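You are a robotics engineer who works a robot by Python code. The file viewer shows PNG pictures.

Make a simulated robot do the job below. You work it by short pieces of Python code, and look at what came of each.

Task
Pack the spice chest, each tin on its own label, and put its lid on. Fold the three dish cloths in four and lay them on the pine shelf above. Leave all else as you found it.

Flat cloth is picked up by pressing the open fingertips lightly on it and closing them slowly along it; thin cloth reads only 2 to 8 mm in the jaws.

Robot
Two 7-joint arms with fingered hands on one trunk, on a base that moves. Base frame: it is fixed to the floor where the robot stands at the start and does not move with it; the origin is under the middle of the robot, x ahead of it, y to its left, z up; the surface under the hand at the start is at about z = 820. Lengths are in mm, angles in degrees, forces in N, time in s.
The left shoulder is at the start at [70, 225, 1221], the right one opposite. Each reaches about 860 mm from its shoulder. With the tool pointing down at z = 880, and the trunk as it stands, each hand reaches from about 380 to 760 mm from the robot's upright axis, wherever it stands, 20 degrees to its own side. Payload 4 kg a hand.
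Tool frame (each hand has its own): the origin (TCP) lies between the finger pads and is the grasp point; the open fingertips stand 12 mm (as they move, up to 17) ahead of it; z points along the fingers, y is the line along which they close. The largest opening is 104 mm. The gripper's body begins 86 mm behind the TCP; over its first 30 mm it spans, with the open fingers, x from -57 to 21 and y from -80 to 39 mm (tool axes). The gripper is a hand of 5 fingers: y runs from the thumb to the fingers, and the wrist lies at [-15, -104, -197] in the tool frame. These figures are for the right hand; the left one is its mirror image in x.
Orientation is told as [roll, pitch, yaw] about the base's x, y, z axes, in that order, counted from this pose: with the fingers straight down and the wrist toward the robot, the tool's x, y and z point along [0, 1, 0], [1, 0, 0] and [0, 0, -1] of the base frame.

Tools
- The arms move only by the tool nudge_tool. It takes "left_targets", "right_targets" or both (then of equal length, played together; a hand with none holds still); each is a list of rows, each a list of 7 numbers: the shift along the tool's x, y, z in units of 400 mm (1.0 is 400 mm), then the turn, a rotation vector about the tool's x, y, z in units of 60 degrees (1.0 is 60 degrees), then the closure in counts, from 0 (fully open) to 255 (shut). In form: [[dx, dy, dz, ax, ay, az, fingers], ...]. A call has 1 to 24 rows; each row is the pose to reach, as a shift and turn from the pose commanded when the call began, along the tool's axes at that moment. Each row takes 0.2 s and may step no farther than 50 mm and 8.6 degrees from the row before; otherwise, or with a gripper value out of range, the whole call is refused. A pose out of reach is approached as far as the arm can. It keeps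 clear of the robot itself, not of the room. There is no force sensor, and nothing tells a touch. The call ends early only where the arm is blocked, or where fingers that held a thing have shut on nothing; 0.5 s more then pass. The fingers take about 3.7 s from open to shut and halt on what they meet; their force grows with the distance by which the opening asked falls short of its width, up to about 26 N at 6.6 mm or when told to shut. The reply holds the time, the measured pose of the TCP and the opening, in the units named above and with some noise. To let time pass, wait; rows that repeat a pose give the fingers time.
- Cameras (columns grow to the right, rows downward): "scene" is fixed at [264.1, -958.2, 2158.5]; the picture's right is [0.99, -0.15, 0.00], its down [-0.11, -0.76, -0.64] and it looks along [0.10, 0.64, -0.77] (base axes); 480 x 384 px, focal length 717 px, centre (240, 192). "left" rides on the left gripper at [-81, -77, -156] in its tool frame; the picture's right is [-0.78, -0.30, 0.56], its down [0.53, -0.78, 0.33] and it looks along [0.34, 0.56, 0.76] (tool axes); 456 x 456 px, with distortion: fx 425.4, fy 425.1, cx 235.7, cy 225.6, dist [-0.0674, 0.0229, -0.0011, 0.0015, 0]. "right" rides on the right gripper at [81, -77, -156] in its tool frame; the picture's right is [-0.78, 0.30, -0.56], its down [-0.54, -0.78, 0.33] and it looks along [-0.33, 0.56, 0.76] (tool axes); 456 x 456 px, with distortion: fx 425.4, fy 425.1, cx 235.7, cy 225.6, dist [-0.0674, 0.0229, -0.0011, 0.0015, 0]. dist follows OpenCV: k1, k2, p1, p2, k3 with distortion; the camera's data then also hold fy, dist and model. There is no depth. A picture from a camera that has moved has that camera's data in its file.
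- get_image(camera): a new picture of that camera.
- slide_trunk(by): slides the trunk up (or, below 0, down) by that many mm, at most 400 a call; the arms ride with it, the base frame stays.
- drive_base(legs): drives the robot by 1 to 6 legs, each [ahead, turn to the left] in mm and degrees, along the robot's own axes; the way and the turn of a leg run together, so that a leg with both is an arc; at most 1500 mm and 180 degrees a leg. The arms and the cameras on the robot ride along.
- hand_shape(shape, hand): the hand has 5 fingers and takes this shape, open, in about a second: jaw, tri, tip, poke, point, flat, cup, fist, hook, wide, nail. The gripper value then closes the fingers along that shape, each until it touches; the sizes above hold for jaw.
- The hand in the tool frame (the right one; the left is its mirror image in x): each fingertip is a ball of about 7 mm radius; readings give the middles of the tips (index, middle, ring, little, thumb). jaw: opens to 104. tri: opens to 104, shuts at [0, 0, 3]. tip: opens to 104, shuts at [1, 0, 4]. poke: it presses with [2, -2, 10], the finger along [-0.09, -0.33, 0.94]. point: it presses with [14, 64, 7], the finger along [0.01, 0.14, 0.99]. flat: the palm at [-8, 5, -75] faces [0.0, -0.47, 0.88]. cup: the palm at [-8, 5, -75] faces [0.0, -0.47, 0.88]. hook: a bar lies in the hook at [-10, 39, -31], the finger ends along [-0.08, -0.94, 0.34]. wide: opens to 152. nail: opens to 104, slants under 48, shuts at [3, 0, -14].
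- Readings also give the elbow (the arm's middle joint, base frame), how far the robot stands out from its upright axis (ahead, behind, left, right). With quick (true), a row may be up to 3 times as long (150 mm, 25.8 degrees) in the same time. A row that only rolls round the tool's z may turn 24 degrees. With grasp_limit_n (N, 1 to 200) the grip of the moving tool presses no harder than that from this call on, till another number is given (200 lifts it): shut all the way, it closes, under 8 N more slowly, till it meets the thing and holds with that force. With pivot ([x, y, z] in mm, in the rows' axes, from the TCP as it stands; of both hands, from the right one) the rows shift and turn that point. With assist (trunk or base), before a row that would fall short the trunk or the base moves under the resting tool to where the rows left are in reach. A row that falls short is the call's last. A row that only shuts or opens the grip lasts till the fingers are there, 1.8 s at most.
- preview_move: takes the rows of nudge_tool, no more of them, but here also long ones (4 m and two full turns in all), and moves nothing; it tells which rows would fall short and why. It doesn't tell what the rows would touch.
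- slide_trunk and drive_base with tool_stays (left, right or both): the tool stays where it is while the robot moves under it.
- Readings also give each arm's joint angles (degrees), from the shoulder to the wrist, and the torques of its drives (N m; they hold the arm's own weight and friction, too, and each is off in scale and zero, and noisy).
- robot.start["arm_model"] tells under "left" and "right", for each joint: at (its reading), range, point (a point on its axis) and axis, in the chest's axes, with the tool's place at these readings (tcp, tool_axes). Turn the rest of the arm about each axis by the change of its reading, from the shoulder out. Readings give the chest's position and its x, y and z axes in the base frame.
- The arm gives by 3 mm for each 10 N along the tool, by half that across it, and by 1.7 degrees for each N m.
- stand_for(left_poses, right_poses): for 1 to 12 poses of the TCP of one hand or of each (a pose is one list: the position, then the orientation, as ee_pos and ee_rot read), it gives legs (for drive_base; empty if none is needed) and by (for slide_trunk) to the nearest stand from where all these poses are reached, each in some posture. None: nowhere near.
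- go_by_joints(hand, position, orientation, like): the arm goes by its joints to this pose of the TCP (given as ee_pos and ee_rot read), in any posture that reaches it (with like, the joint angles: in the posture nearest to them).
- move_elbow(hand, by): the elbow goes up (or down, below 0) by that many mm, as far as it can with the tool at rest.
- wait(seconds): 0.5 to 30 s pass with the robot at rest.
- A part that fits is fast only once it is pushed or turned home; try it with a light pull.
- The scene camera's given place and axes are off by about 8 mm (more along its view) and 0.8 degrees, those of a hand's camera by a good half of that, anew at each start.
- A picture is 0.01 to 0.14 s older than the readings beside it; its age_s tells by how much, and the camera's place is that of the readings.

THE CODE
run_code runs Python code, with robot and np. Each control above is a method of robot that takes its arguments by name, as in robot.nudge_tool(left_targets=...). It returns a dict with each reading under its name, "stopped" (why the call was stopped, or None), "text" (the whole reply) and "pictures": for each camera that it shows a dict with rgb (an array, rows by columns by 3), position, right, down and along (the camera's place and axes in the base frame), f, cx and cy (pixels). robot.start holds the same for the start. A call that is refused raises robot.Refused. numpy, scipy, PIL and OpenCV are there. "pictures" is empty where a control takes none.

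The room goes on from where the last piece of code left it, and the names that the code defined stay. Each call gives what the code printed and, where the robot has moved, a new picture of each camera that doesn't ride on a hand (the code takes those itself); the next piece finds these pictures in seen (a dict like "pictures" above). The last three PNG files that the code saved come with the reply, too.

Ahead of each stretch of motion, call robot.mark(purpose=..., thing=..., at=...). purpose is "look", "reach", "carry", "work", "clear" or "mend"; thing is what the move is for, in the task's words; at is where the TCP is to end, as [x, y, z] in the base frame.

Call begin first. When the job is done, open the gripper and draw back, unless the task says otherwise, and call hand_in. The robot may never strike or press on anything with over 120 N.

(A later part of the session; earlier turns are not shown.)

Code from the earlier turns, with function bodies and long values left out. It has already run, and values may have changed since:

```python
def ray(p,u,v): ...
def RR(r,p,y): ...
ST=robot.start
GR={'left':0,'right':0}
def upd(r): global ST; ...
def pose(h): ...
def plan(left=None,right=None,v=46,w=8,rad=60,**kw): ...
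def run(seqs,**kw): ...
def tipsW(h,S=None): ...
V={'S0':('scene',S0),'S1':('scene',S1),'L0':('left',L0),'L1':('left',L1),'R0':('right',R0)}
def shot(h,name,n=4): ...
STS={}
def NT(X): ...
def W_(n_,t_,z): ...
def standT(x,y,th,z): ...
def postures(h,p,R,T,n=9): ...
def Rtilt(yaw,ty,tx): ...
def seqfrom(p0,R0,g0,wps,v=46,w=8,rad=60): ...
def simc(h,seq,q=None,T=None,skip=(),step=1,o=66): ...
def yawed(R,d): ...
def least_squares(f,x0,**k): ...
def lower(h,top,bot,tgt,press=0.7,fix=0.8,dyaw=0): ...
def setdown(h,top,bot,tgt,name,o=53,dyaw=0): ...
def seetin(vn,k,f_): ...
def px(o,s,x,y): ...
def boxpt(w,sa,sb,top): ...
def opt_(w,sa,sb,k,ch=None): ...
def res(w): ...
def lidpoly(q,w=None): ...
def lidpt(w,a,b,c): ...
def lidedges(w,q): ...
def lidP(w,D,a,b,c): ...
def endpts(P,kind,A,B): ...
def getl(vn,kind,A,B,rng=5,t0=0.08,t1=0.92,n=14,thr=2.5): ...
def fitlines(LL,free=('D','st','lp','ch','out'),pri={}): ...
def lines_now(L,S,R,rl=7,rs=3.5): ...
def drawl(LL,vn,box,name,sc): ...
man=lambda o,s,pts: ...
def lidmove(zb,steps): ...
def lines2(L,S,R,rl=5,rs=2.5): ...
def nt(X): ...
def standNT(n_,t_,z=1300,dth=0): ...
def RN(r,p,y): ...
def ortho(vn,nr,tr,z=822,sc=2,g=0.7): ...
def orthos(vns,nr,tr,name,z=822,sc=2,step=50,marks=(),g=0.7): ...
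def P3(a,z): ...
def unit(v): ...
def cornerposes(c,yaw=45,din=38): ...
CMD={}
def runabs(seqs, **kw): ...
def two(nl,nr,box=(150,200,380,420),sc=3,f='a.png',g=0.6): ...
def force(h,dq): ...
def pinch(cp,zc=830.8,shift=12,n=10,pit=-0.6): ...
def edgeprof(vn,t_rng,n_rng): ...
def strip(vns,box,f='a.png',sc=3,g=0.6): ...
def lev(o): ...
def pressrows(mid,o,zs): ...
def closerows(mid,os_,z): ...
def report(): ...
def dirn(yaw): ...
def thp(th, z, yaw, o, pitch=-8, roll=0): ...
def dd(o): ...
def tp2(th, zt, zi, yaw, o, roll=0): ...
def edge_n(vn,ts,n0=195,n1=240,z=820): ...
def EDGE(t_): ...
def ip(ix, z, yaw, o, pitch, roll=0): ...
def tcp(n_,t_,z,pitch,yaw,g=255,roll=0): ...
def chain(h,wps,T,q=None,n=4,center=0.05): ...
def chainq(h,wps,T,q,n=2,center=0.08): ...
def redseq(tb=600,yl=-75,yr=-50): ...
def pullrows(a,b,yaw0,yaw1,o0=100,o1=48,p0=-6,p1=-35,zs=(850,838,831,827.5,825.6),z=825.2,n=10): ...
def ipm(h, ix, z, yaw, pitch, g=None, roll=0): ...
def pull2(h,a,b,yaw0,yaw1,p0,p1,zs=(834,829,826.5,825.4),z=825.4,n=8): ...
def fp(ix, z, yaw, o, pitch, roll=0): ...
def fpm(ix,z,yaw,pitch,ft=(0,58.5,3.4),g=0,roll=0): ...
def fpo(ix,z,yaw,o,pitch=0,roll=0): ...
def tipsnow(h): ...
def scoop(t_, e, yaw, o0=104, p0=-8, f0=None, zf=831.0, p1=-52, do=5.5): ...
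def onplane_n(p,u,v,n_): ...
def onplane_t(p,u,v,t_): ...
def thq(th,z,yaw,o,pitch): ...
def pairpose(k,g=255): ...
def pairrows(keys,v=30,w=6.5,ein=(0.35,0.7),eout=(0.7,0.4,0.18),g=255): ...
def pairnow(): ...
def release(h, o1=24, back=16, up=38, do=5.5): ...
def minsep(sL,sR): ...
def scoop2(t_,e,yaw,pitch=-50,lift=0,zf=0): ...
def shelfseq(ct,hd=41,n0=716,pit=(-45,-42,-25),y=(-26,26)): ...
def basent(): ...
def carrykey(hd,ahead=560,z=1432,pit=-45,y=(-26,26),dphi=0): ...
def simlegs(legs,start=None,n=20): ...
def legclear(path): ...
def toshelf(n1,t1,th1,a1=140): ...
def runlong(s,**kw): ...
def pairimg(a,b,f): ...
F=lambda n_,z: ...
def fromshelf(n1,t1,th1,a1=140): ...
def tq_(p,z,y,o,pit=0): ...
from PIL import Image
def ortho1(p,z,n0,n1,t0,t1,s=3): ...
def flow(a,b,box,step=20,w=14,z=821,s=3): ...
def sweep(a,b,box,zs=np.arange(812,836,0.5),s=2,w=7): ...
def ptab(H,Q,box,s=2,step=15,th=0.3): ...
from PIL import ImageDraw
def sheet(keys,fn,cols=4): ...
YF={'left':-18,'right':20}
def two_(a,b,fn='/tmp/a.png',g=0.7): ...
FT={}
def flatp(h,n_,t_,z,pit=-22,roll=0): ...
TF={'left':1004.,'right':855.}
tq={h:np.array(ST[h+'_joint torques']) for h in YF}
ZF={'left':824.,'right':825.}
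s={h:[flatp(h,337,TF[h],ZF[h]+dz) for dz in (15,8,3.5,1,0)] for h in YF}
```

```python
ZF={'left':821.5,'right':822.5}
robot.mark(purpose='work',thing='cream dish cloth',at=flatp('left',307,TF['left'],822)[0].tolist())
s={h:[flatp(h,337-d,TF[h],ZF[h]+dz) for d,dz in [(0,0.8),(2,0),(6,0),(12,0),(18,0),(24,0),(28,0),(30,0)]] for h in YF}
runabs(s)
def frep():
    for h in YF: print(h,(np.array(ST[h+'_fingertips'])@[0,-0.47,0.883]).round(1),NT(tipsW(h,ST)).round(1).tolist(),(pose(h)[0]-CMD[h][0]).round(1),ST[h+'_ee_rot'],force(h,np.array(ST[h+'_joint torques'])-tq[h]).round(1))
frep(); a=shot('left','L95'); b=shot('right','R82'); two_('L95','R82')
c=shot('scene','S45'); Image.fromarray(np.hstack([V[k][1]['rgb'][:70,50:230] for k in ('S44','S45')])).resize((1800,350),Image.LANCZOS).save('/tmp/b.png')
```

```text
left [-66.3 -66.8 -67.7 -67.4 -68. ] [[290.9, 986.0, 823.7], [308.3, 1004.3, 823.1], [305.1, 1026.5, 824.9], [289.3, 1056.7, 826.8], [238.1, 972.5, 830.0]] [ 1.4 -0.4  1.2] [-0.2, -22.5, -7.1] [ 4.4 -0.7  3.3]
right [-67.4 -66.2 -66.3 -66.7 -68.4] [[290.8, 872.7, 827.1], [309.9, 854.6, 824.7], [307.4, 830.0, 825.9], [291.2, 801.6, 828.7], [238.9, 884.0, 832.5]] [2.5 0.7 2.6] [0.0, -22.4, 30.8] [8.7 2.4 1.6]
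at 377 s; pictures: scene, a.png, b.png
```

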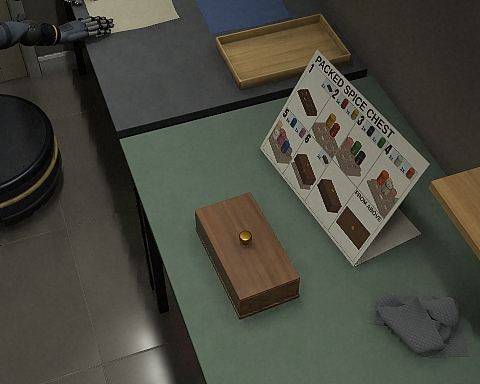

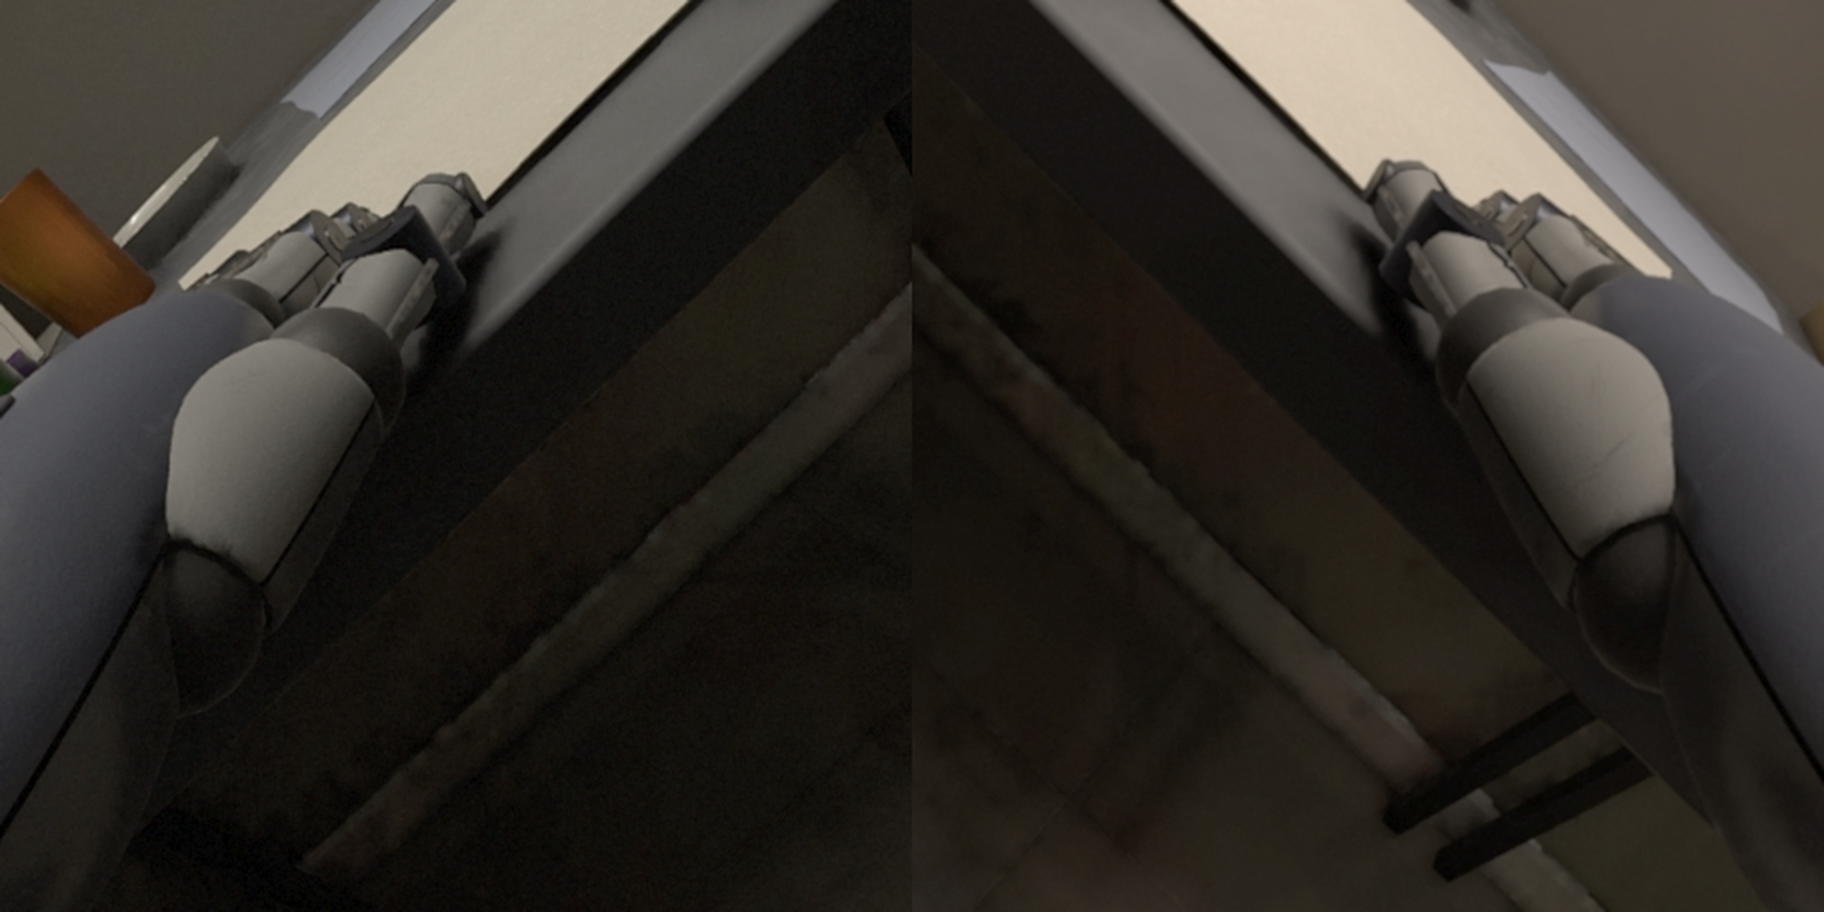

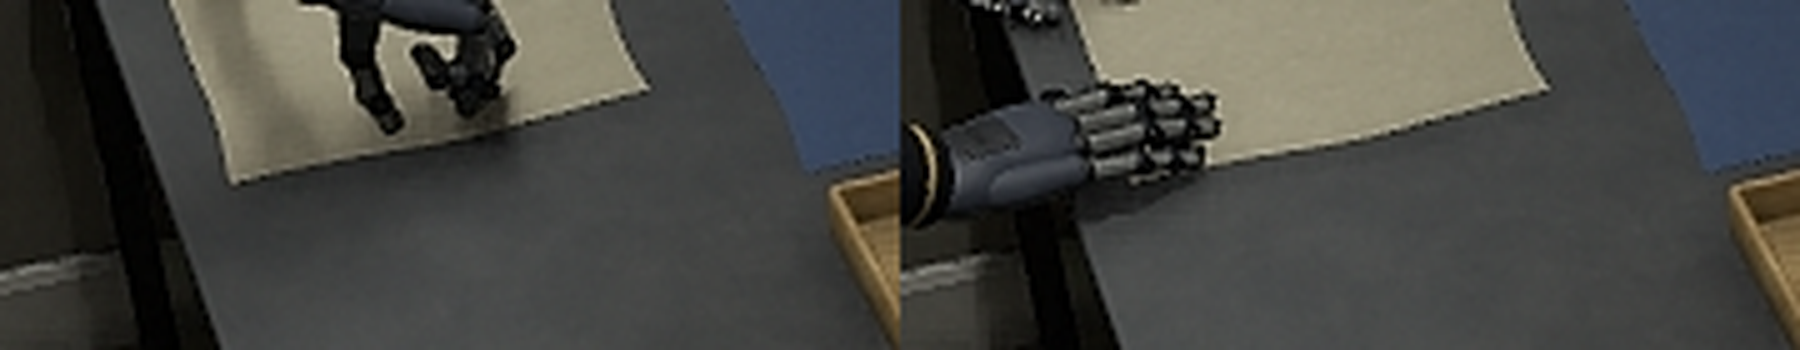

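```python
TH={'left':(np.array([232.,1039.]),-8),'right':(np.array([239.,818.]),10)}
def thp(h,dn,z,o,pit,dt=0): return thq(TH[h][0]+[dn,dt],z,TH[h][1],o,pit)
W={}
for h in TH:
    p,R=pose(h); e=thp(h,-22,848,104,-9); W[h]=[(p+[0,0,30],R,0,20),(e[0],e[1],0)]; print(NT(e[0]).round())
s=plan(**W,v=34); print(len(s['left']),minsep(s['left'],s['right']))
robot.mark(purpose='mend',thing='cream dish cloth',at=W['left'][-1][0].tolist())
run(s)
for h in TH: upd(robot.hand_shape(shape='tri',hand=h)); GR[h]=0
for h in TH: print(h,ST[h+'_fingertips'],NT(tipsW(h,ST)).round(1).tolist())
a=shot('left','L96'); b=shot('right','R83'); two_('L96','R83')
im=np.hstack([ortho1(V['L96'][1],821,190,360,930,1100,5),ortho1(V['R83'][1],821,190,360,760,930,5)]); Image.fromarray(im).save('/tmp/b.png')
```

```text
[[ 268. 1031.  860.]]
[[274. 828. 860.]]
6 [64, 59, 40, 28, 21, 18]
left [[-9.3, 59.7, 1.7], [9.0, 59.8, 4.1], [24.3, -7.0, -54.4], [36.3, -7.7, -62.4], [0.5, -60.0, 1.9]] [[324.6, 1013.0, 865.4], [327.7, 1031.1, 863.2], [255.8, 1056.6, 911.1], [255.6, 1068.7, 919.0], [208.9, 1039.7, 847.4]]
right [[7.3, 59.6, 2.9], [-9.2, 60.2, 3.5], [-24.7, -6.3, -50.1], [-37.9, -9.1, -57.5], [8.5, -53.4, 4.2]] [[330.1, 845.6, 862.5], [333.7, 829.5, 862.0], [263.7, 801.2, 905.0], [262.2, 787.5, 911.9], [220.1, 827.1, 844.2]]
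at 381 s; pictures: scene, a.png, b.png
```

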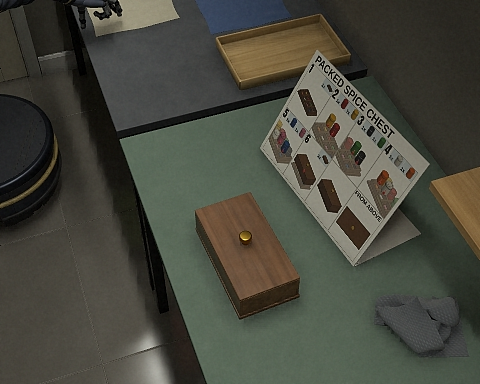

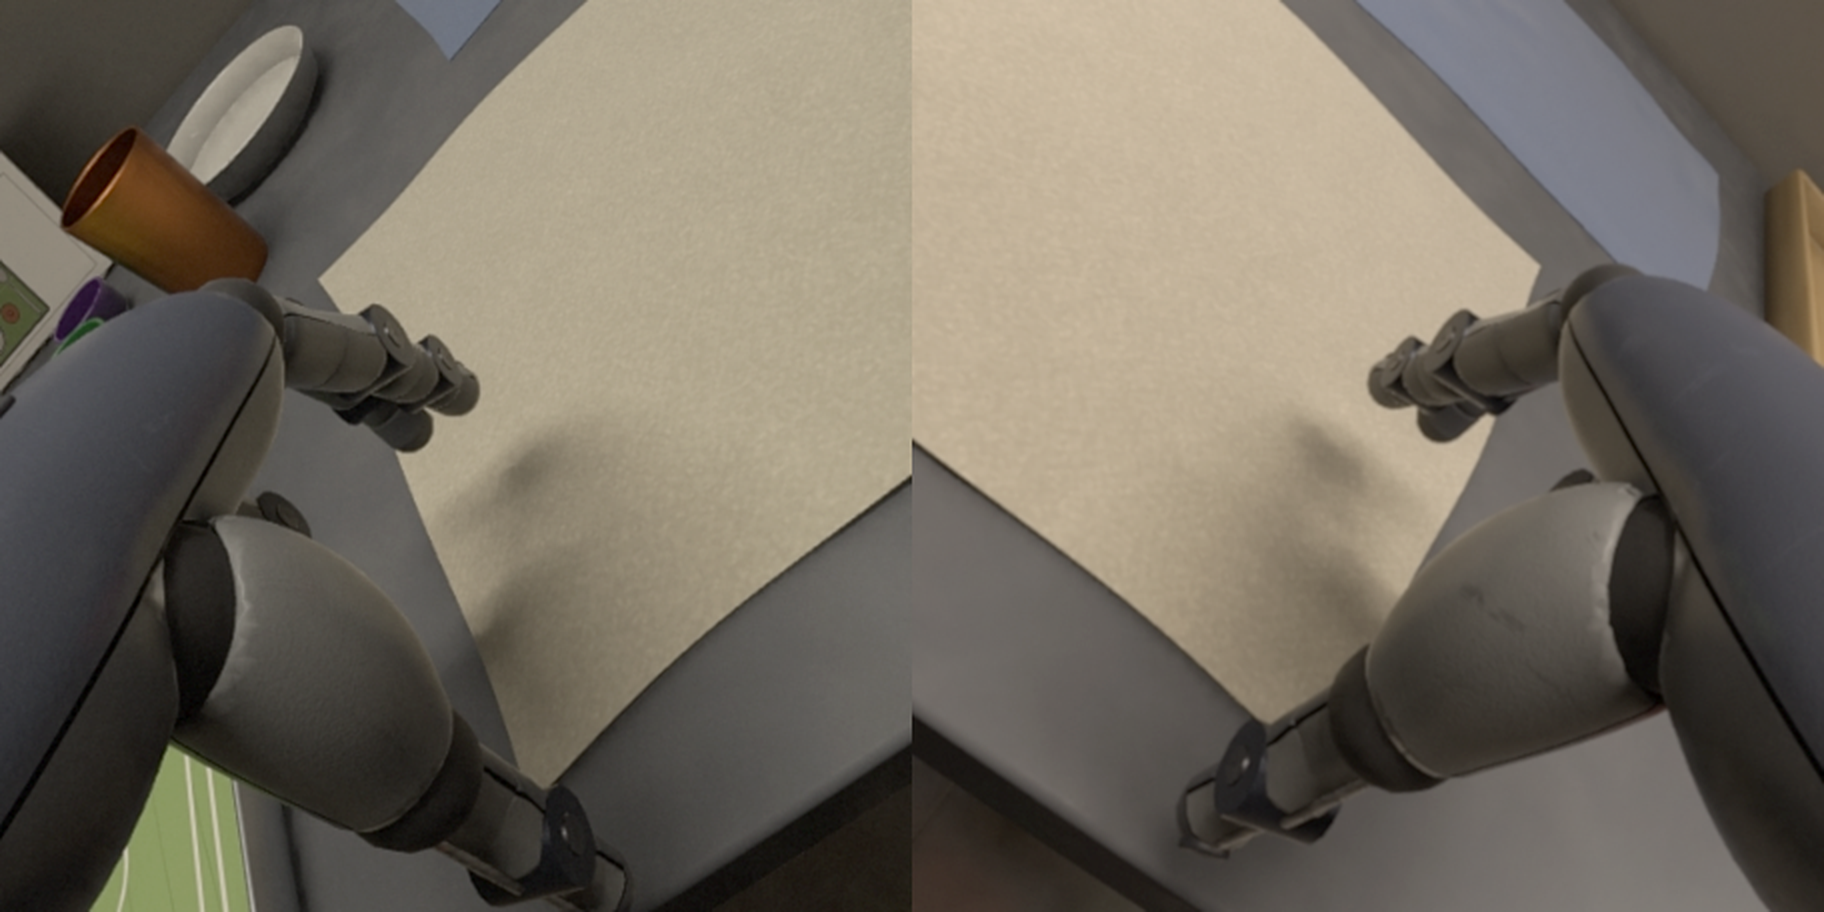

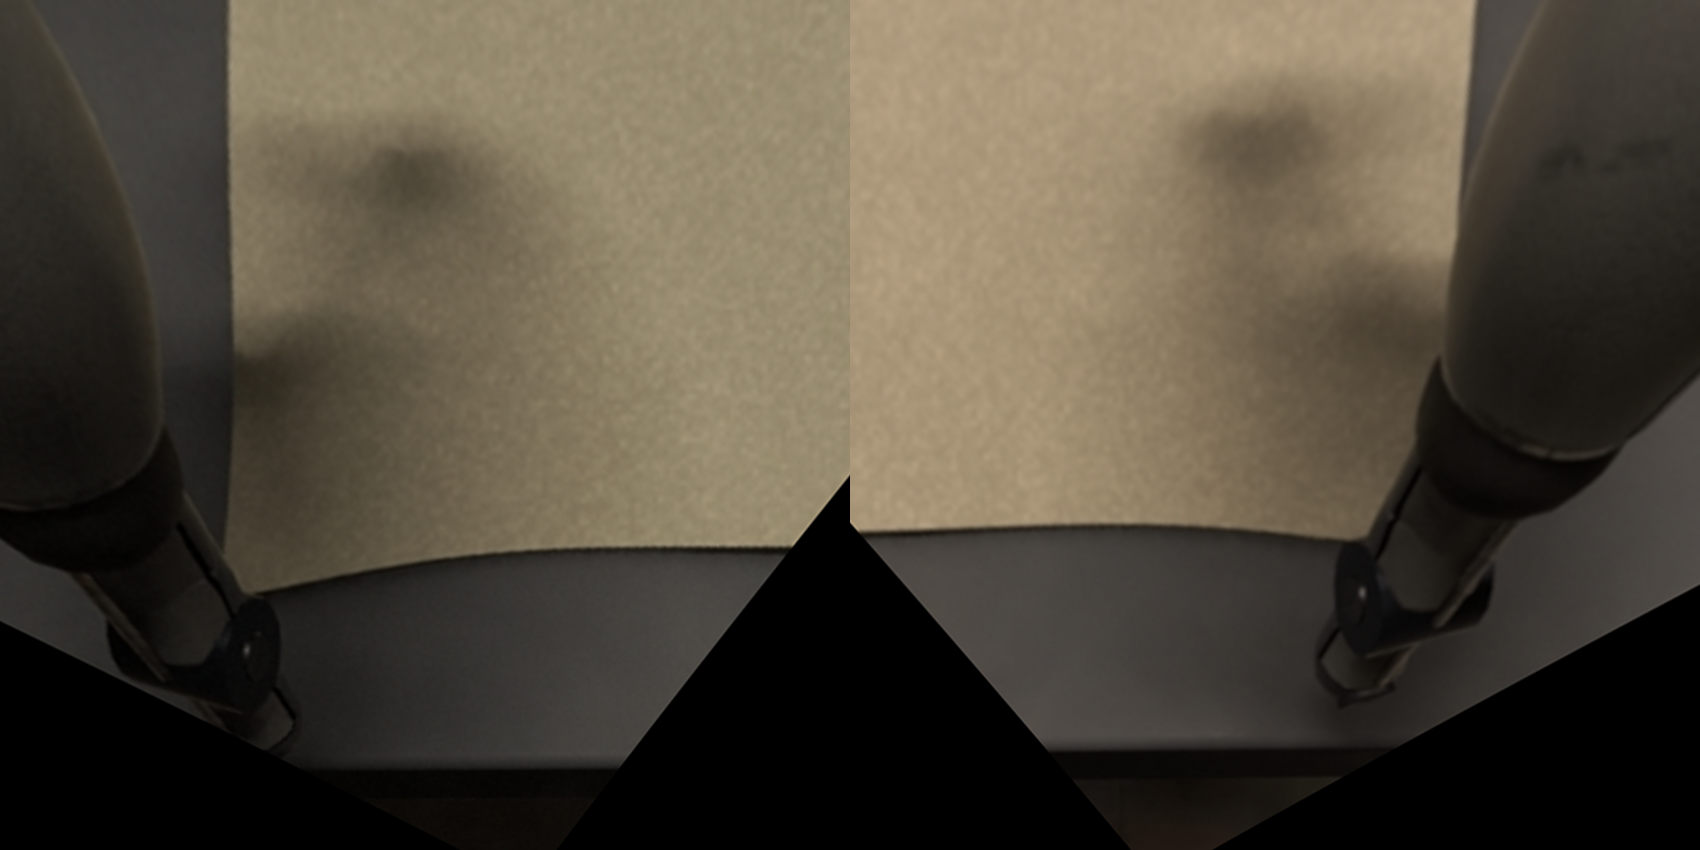

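```python
for h in TH: CMD[h]=pose(h)
ZT={'left':827.,'right':828.3}
robot.mark(purpose='reach',thing='cream dish cloth',at=thp('left',0,827,60,-9)[0].tolist())
s={h:[thp(h,dn,ZT[h]+dz,o,-9) for dn,dz,o in [(-19,19,98.5),(-16,17,93),(-13,15,87.5),(-10,13,82),(-7,11,76.5),(-5,9,71),(-3,7.5,65.5),(-2,6,60)]] for h in TH}
runabs(s); tq={h:np.array(ST[h+'_joint torques']) for h in TH}
def trep():
    for h in TH: print(h,'o',ST[h+'_opening'],NT(tipsW(h,ST))[[0,1,4]].round(1).tolist(),(pose(h)[0]-CMD[h][0]).round(1),ST[h+'_ee_rot'],force(h,np.array(ST[h+'_joint torques'])-tq[h]).round(1))
trep()
runabs({h:[thp(h,-2,ZT[h]+dz,60,-9) for dz in (2.5,0.7,0)] for h in TH}); trep()
a=shot('left','L97'); b=shot('right','R84'); two_('L97','R84')
```

```text
left o 64.1 [[302.1, 1021.2, 843.2], [304.3, 1037.9, 843.4], [228.3, 1038.9, 832.9]] [ 0.4 -0.1  0.3] [-0.2, -9.0, 3.2] [0. 0. 0.]
right o 55.4 [[307.5, 839.6, 844.7], [310.1, 821.6, 845.9], [241.2, 818.9, 834.6]] [ 0.2 -0.1  0.2] [0.0, -8.7, 21.0] [0. 0. 0.]
left o 59.9 [[302.5, 1021.3, 838.7], [304.7, 1038.0, 839.0], [230.3, 1038.7, 828.8]] [0.8 0.1 1.9] [-0.2, -8.9, 3.2] [-1.5  2.   6.2]
right o 58.8 [[307.3, 839.8, 838.8], [310.6, 822.5, 839.6], [236.3, 817.5, 828.9]] [-0.3  0.1  1.4] [0.0, -8.7, 21.0] [-1.  -1.7  3.3]
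at 384 s; pictures: scene, a.png
```

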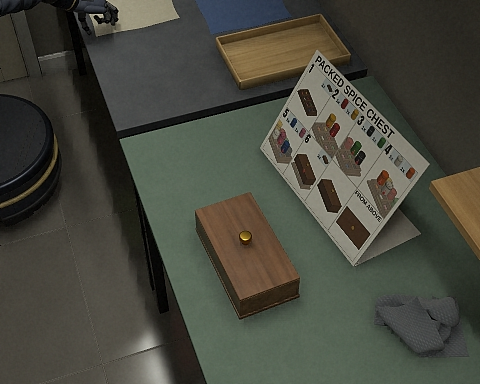

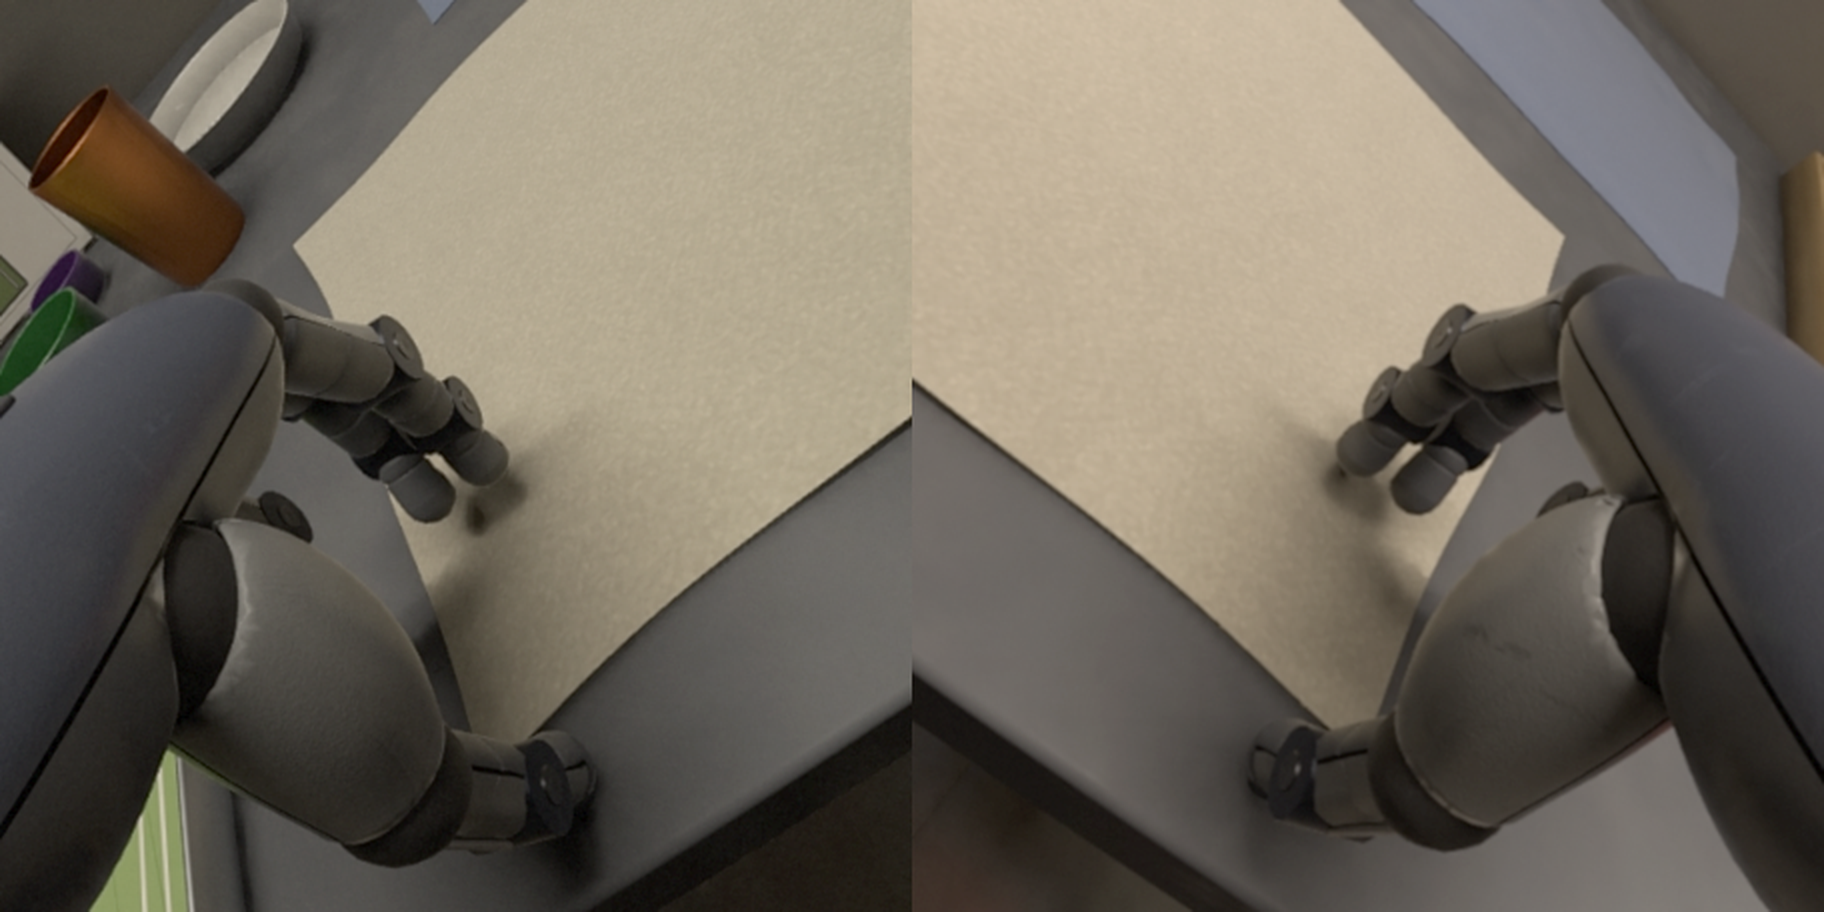

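```python
ZT={'left':828.0,'right':828.4}
robot.mark(purpose='work',thing='cream dish cloth',at=thp('left',30,828,60,-9)[0].tolist())
runabs({h:[thp(h,dn,ZT[h],60,-9) for dn in (0,3,6,10,14,18,22,26,29,30)] for h in TH}); trep()
a=shot('left','L98'); b=shot('right','R85'); two_('L98','R85')
```

```text
left o 61.3 [[333.6, 1021.4, 838.9], [335.8, 1038.2, 839.1], [259.6, 1038.5, 827.8]] [-0.2  0.1  1.1] [-0.3, -8.8, 3.2] [-2.2 -0.4  1.6]
right o 60.2 [[339.0, 840.0, 838.8], [342.3, 822.6, 839.7], [269.0, 818.4, 830.7]] [-0.6  0.2  1.5] [0.0, -8.5, 21.0] [-3.8 -1.5  3.2]
at 386 s; pictures: scene, a.png
```

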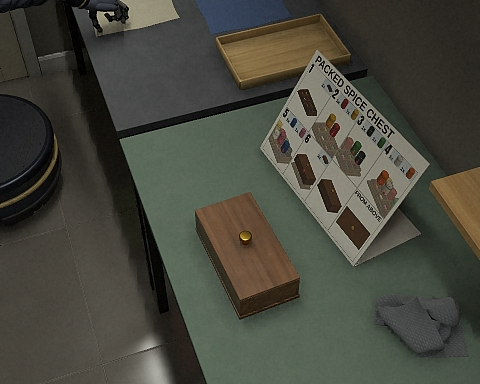

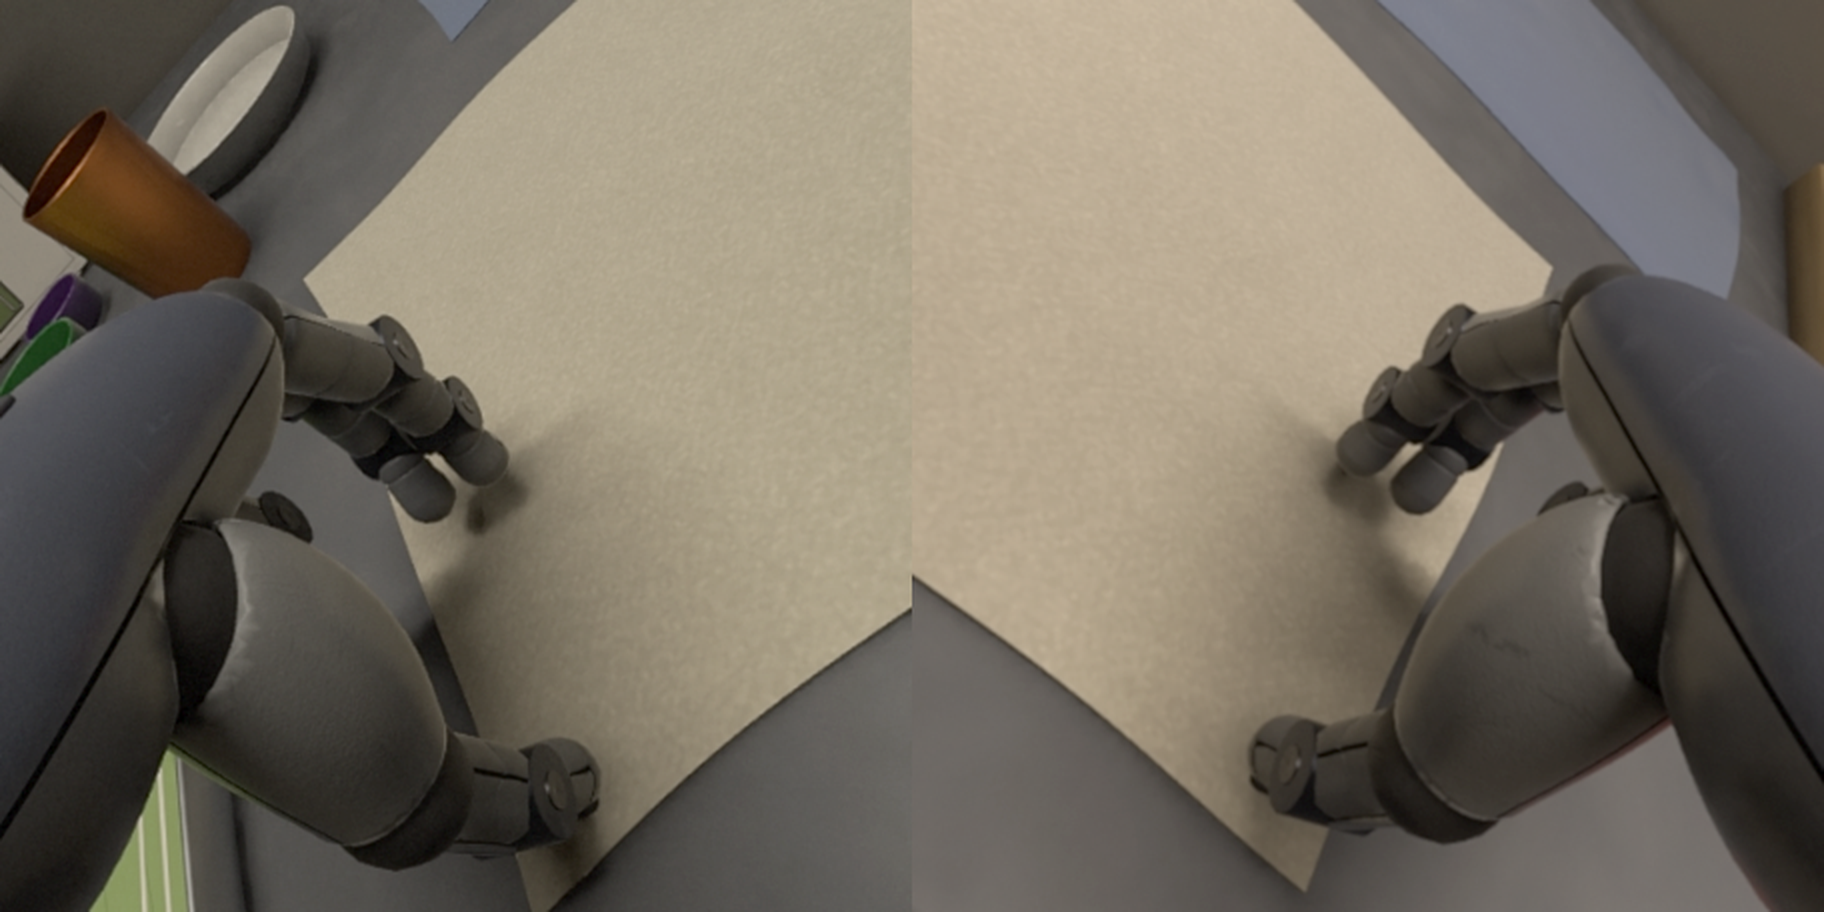

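```python
flow('L96','L98',(225,360,940,1080),step=14,w=7); print(); flow('R83','R85',(230,365,780,920),step=14,w=7)
im=np.vstack([np.hstack([ortho1(V[k][1],821,220,320,980,1080,6) for k in ('L96','L97','L98')]),np.hstack([ortho1(V[k][1],821,220,320,780,880,6) for k in ('R83','R84','R85')])]); Image.fromarray((255*(im/255.)**0.6).astype(np.uint8)).save('/tmp/b.png')
```

```text
341      .           .           ?           ?        0.7,  0.3   0.7,  0.3   0.7,  0.3   0.7,  0.0 
327      .           .           ?       -5.3,  8.0   0.7,  0.3   0.7,  0.3   0.7,  0.3   0.7,  0.3 
313      .           .        0.7,  0.3   0.7,  0.3   0.7,  0.3   0.7,  0.3   0.7,  0.3   0.7,  0.3 
299      .           .        0.7,  0.3   0.7,  0.3   0.7,  0.3   0.7,  0.3   0.7,  0.3   0.7,  0.3 
285   6.3, 12.0   6.7,  0.3   0.7,  0.3   0.7,  0.3   0.3,  0.3   0.7,  0.3   0.7,  0.3   0.7,  0.0 
271      .       12.0,  0.0      ?        0.3,  0.3   0.3,  0.3   0.3,  0.3   0.3,  0.3   0.7,  0.0 
257      .           ?           ?        0.3,  0.3      .           .           .           .      

346   0.7, -0.3   0.7, -0.3   0.7, -0.3   1.0, -0.3   4.7, 10.7      ?           ?           .      
332   0.7, -0.3   0.7, -0.3   0.7, -0.3   1.0, -0.3      ?        0.7, -0.3      ?           .      
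318   0.7, -0.3   0.7, -0.3   0.7, -0.3   0.7, -0.3   0.7, -0.3   0.7, -0.3   0.7, -1.0      .      
304   0.7, -0.3   0.7, -0.3   0.7, -0.3   0.7, -0.3   0.7, -0.3   0.7, -0.3      .           .      
290   0.7, -0.3   0.7, -0.3   0.7, -0.3   0.7, -0.3   0.7, -0.3   0.7, -0.7      .       11.0, -8.3 
276   0.7, -0.3   0.7, -0.3   0.7, -0.3   0.7, -0.3   0.3, -0.3      ?           .       12.0, -9.0 
262      .           .           .           .        0.3, -0.3      .           .           ?
at 386 s; pictures: b.png
```

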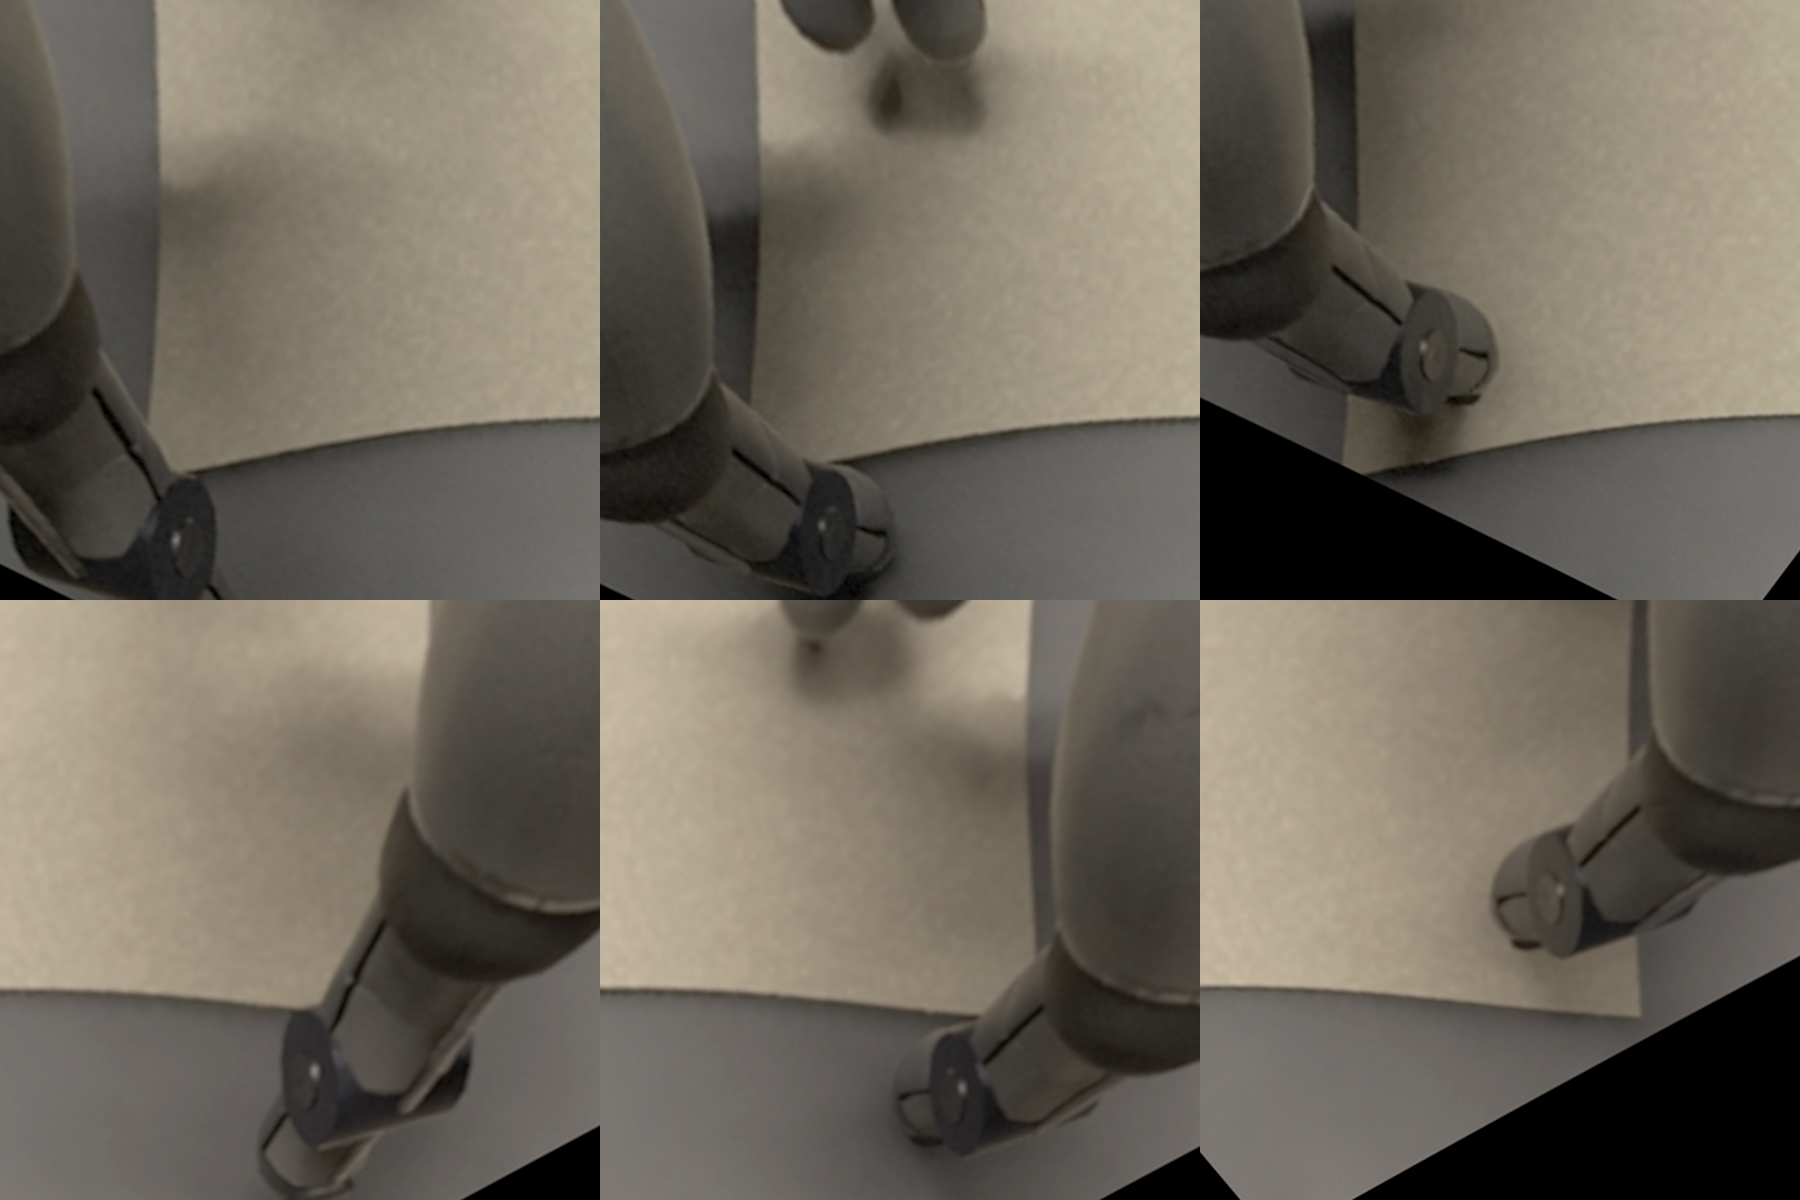

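```python
def crop(k,u,v,r=70,s=3,g=0.55):
    a=V[k][1]['rgb'].astype(float)[max(0,v-r):v+r,max(0,u-r):u+r]; a=np.pad(a,((0,2*r-a.shape[0]),(0,2*r-a.shape[1]),(0,0)))
    im=Image.fromarray((255*(a/255)**g).astype(np.uint8)).resize((2*r*s,2*r*s),Image.LANCZOS); ImageDraw.Draw(im).text((5,5),k,fill=(255,255,0)); return np.array(im)
rows=[[crop('L72',270,310),crop('L73',270,310),crop('R59',190,310),crop('R60',190,310)],
      [crop('R25',200,340),crop('R26',200,340),crop('L45',260,310),crop('R29',240,230)],
      [crop('L98',280,380),crop('R85',190,380),crop('L91',230,220),crop('L89',240,260)]]
Image.fromarray(np.vstack([np.hstack(r) for r in rows])).save('/tmp/a.png')
im=np.vstack([np.hstack([ortho1(V[k][1],821,220,370,620,770,3) for k in ('L36','L39','L40','L43')]),np.hstack([ortho1(V[k][1],821,220,370,440,590,3) for k in ('R23','R25','R26','R27')])]); Image.fromarray((255*(im/255.)**0.6).astype(np.uint8)).save('/tmp/b.png')
```

```text
at 386 s; pictures: a.png, b.png
```

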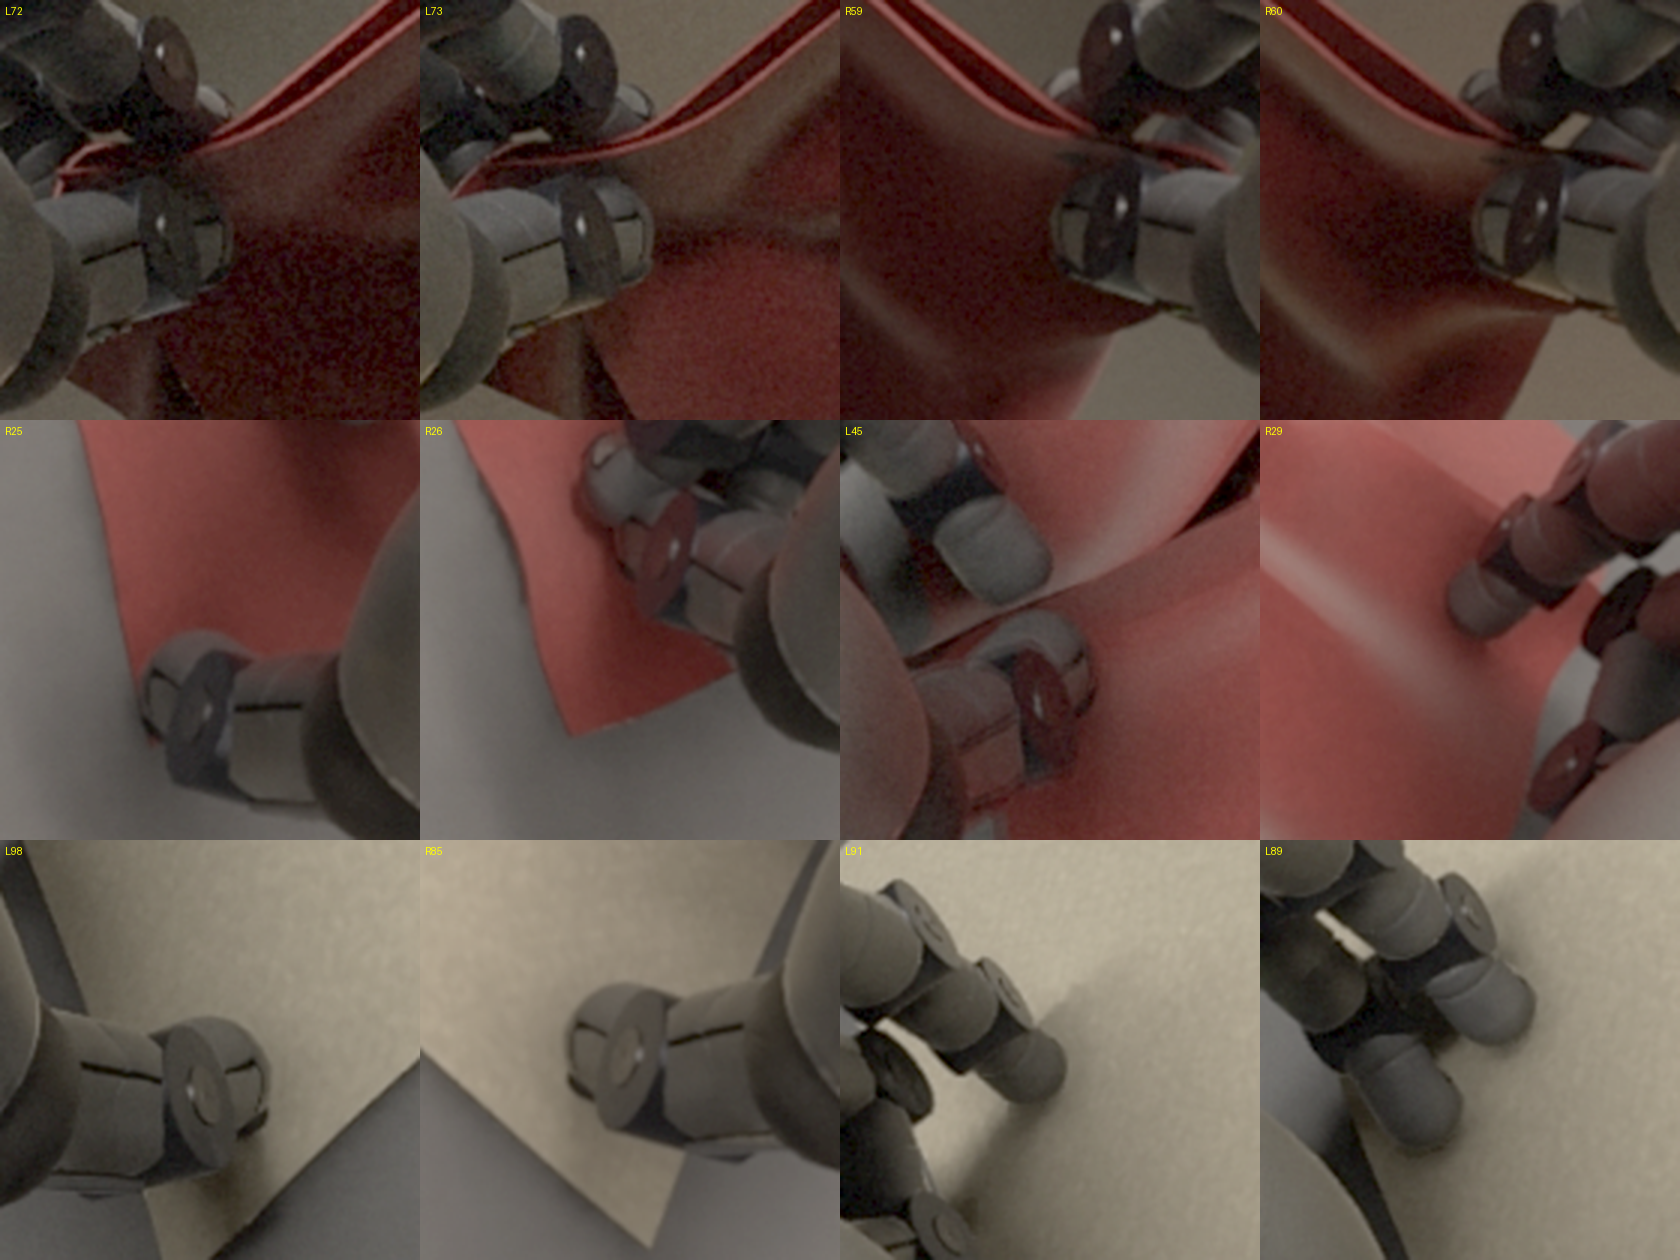

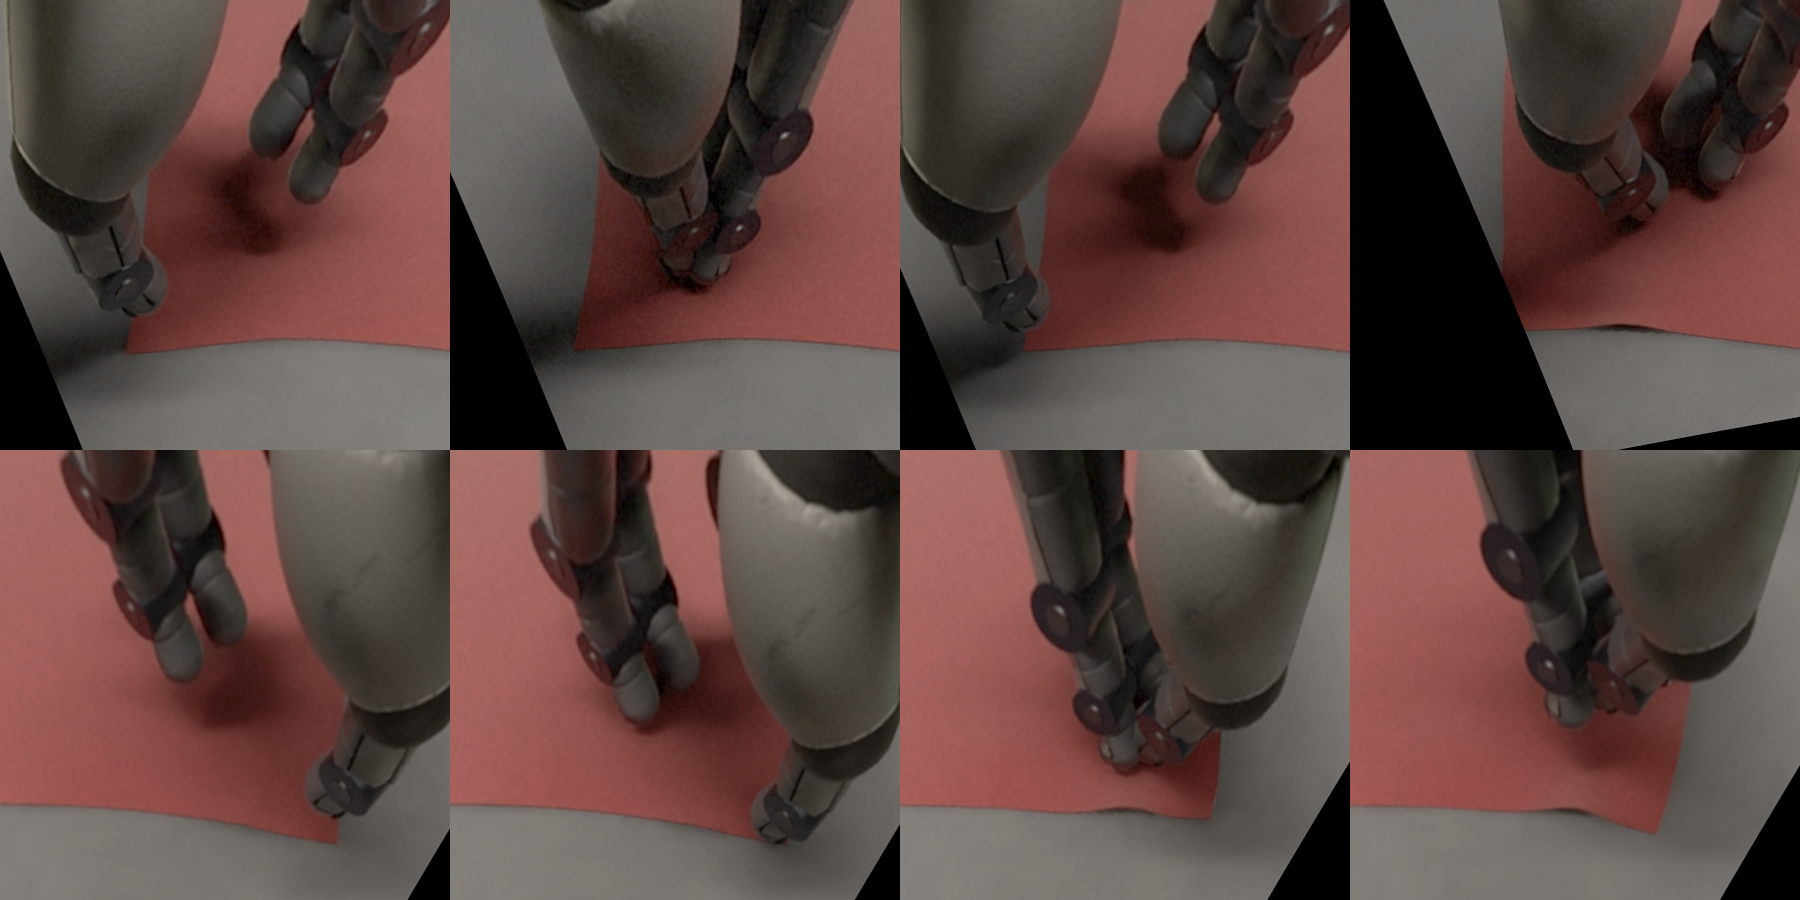

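```python
def toolpt(k,u,v,x):
    h,p=V[k]; S=STS[k]; R=RR(*S[h+'_ee_rot']); P=np.array(S[h+'_ee_pos']); o,d=ray(p,u,v); o=R.T@(o-P); d=R.T@d; return (o+d*(x-o[0])/d[0]).round(1)
Image.fromarray(np.vstack([np.hstack([crop('R83',255,190,45,6),crop('R84',245,215,45,6),crop('R83',160,400,45,6)]),np.hstack([crop('L94',220,115,45,6),crop('R81',250,105,45,6),crop('R77',265,195,45,6)])])).save('/tmp/a.png')
for x in (15,18,21):
    print(x,'104: PIP',toolpt('R83',275.5,167.5,x),'DIP',toolpt('R83',248,179,x),' 60: PIP',toolpt('R84',268,167,x),'DIP',toolpt('R84',234,196,x))
print(STS['R83']['right_fingertips'][0],STS['R84']['right_fingertips'][0], toolpt('R83',239,192,7.3),toolpt('R84',224,226,8))
Image.fromarray(np.hstack([crop('L50',370,40,40,7),crop('R34',150,40,40,7),crop('R27',120,40,40,7)])).save('/tmp/b.png')
```

```text
15 104: PIP [ 15.   60.6 -22.3] DIP [15.  68.2  3.9]  60: PIP [ 15.   65.5 -14.7] DIP [15.  60.6 12.9]
18 104: PIP [ 18.   54.4 -28.2] DIP [18.  61.6 -3.3]  60: PIP [ 18.   59.1 -21. ] DIP [18.  54.4  5.3]
21 104: PIP [ 21.   48.2 -34.2] DIP [ 21.   55.1 -10.5]  60: PIP [ 21.   52.7 -27.4] DIP [21.  48.2 -2.3]
[7.3, 59.6, 2.9] [9.0, 36.4, 4.8] [ 7.3 77.5 27.8] [ 8.  51.1 27.6]
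at 386 s; pictures: a.png, b.png
```

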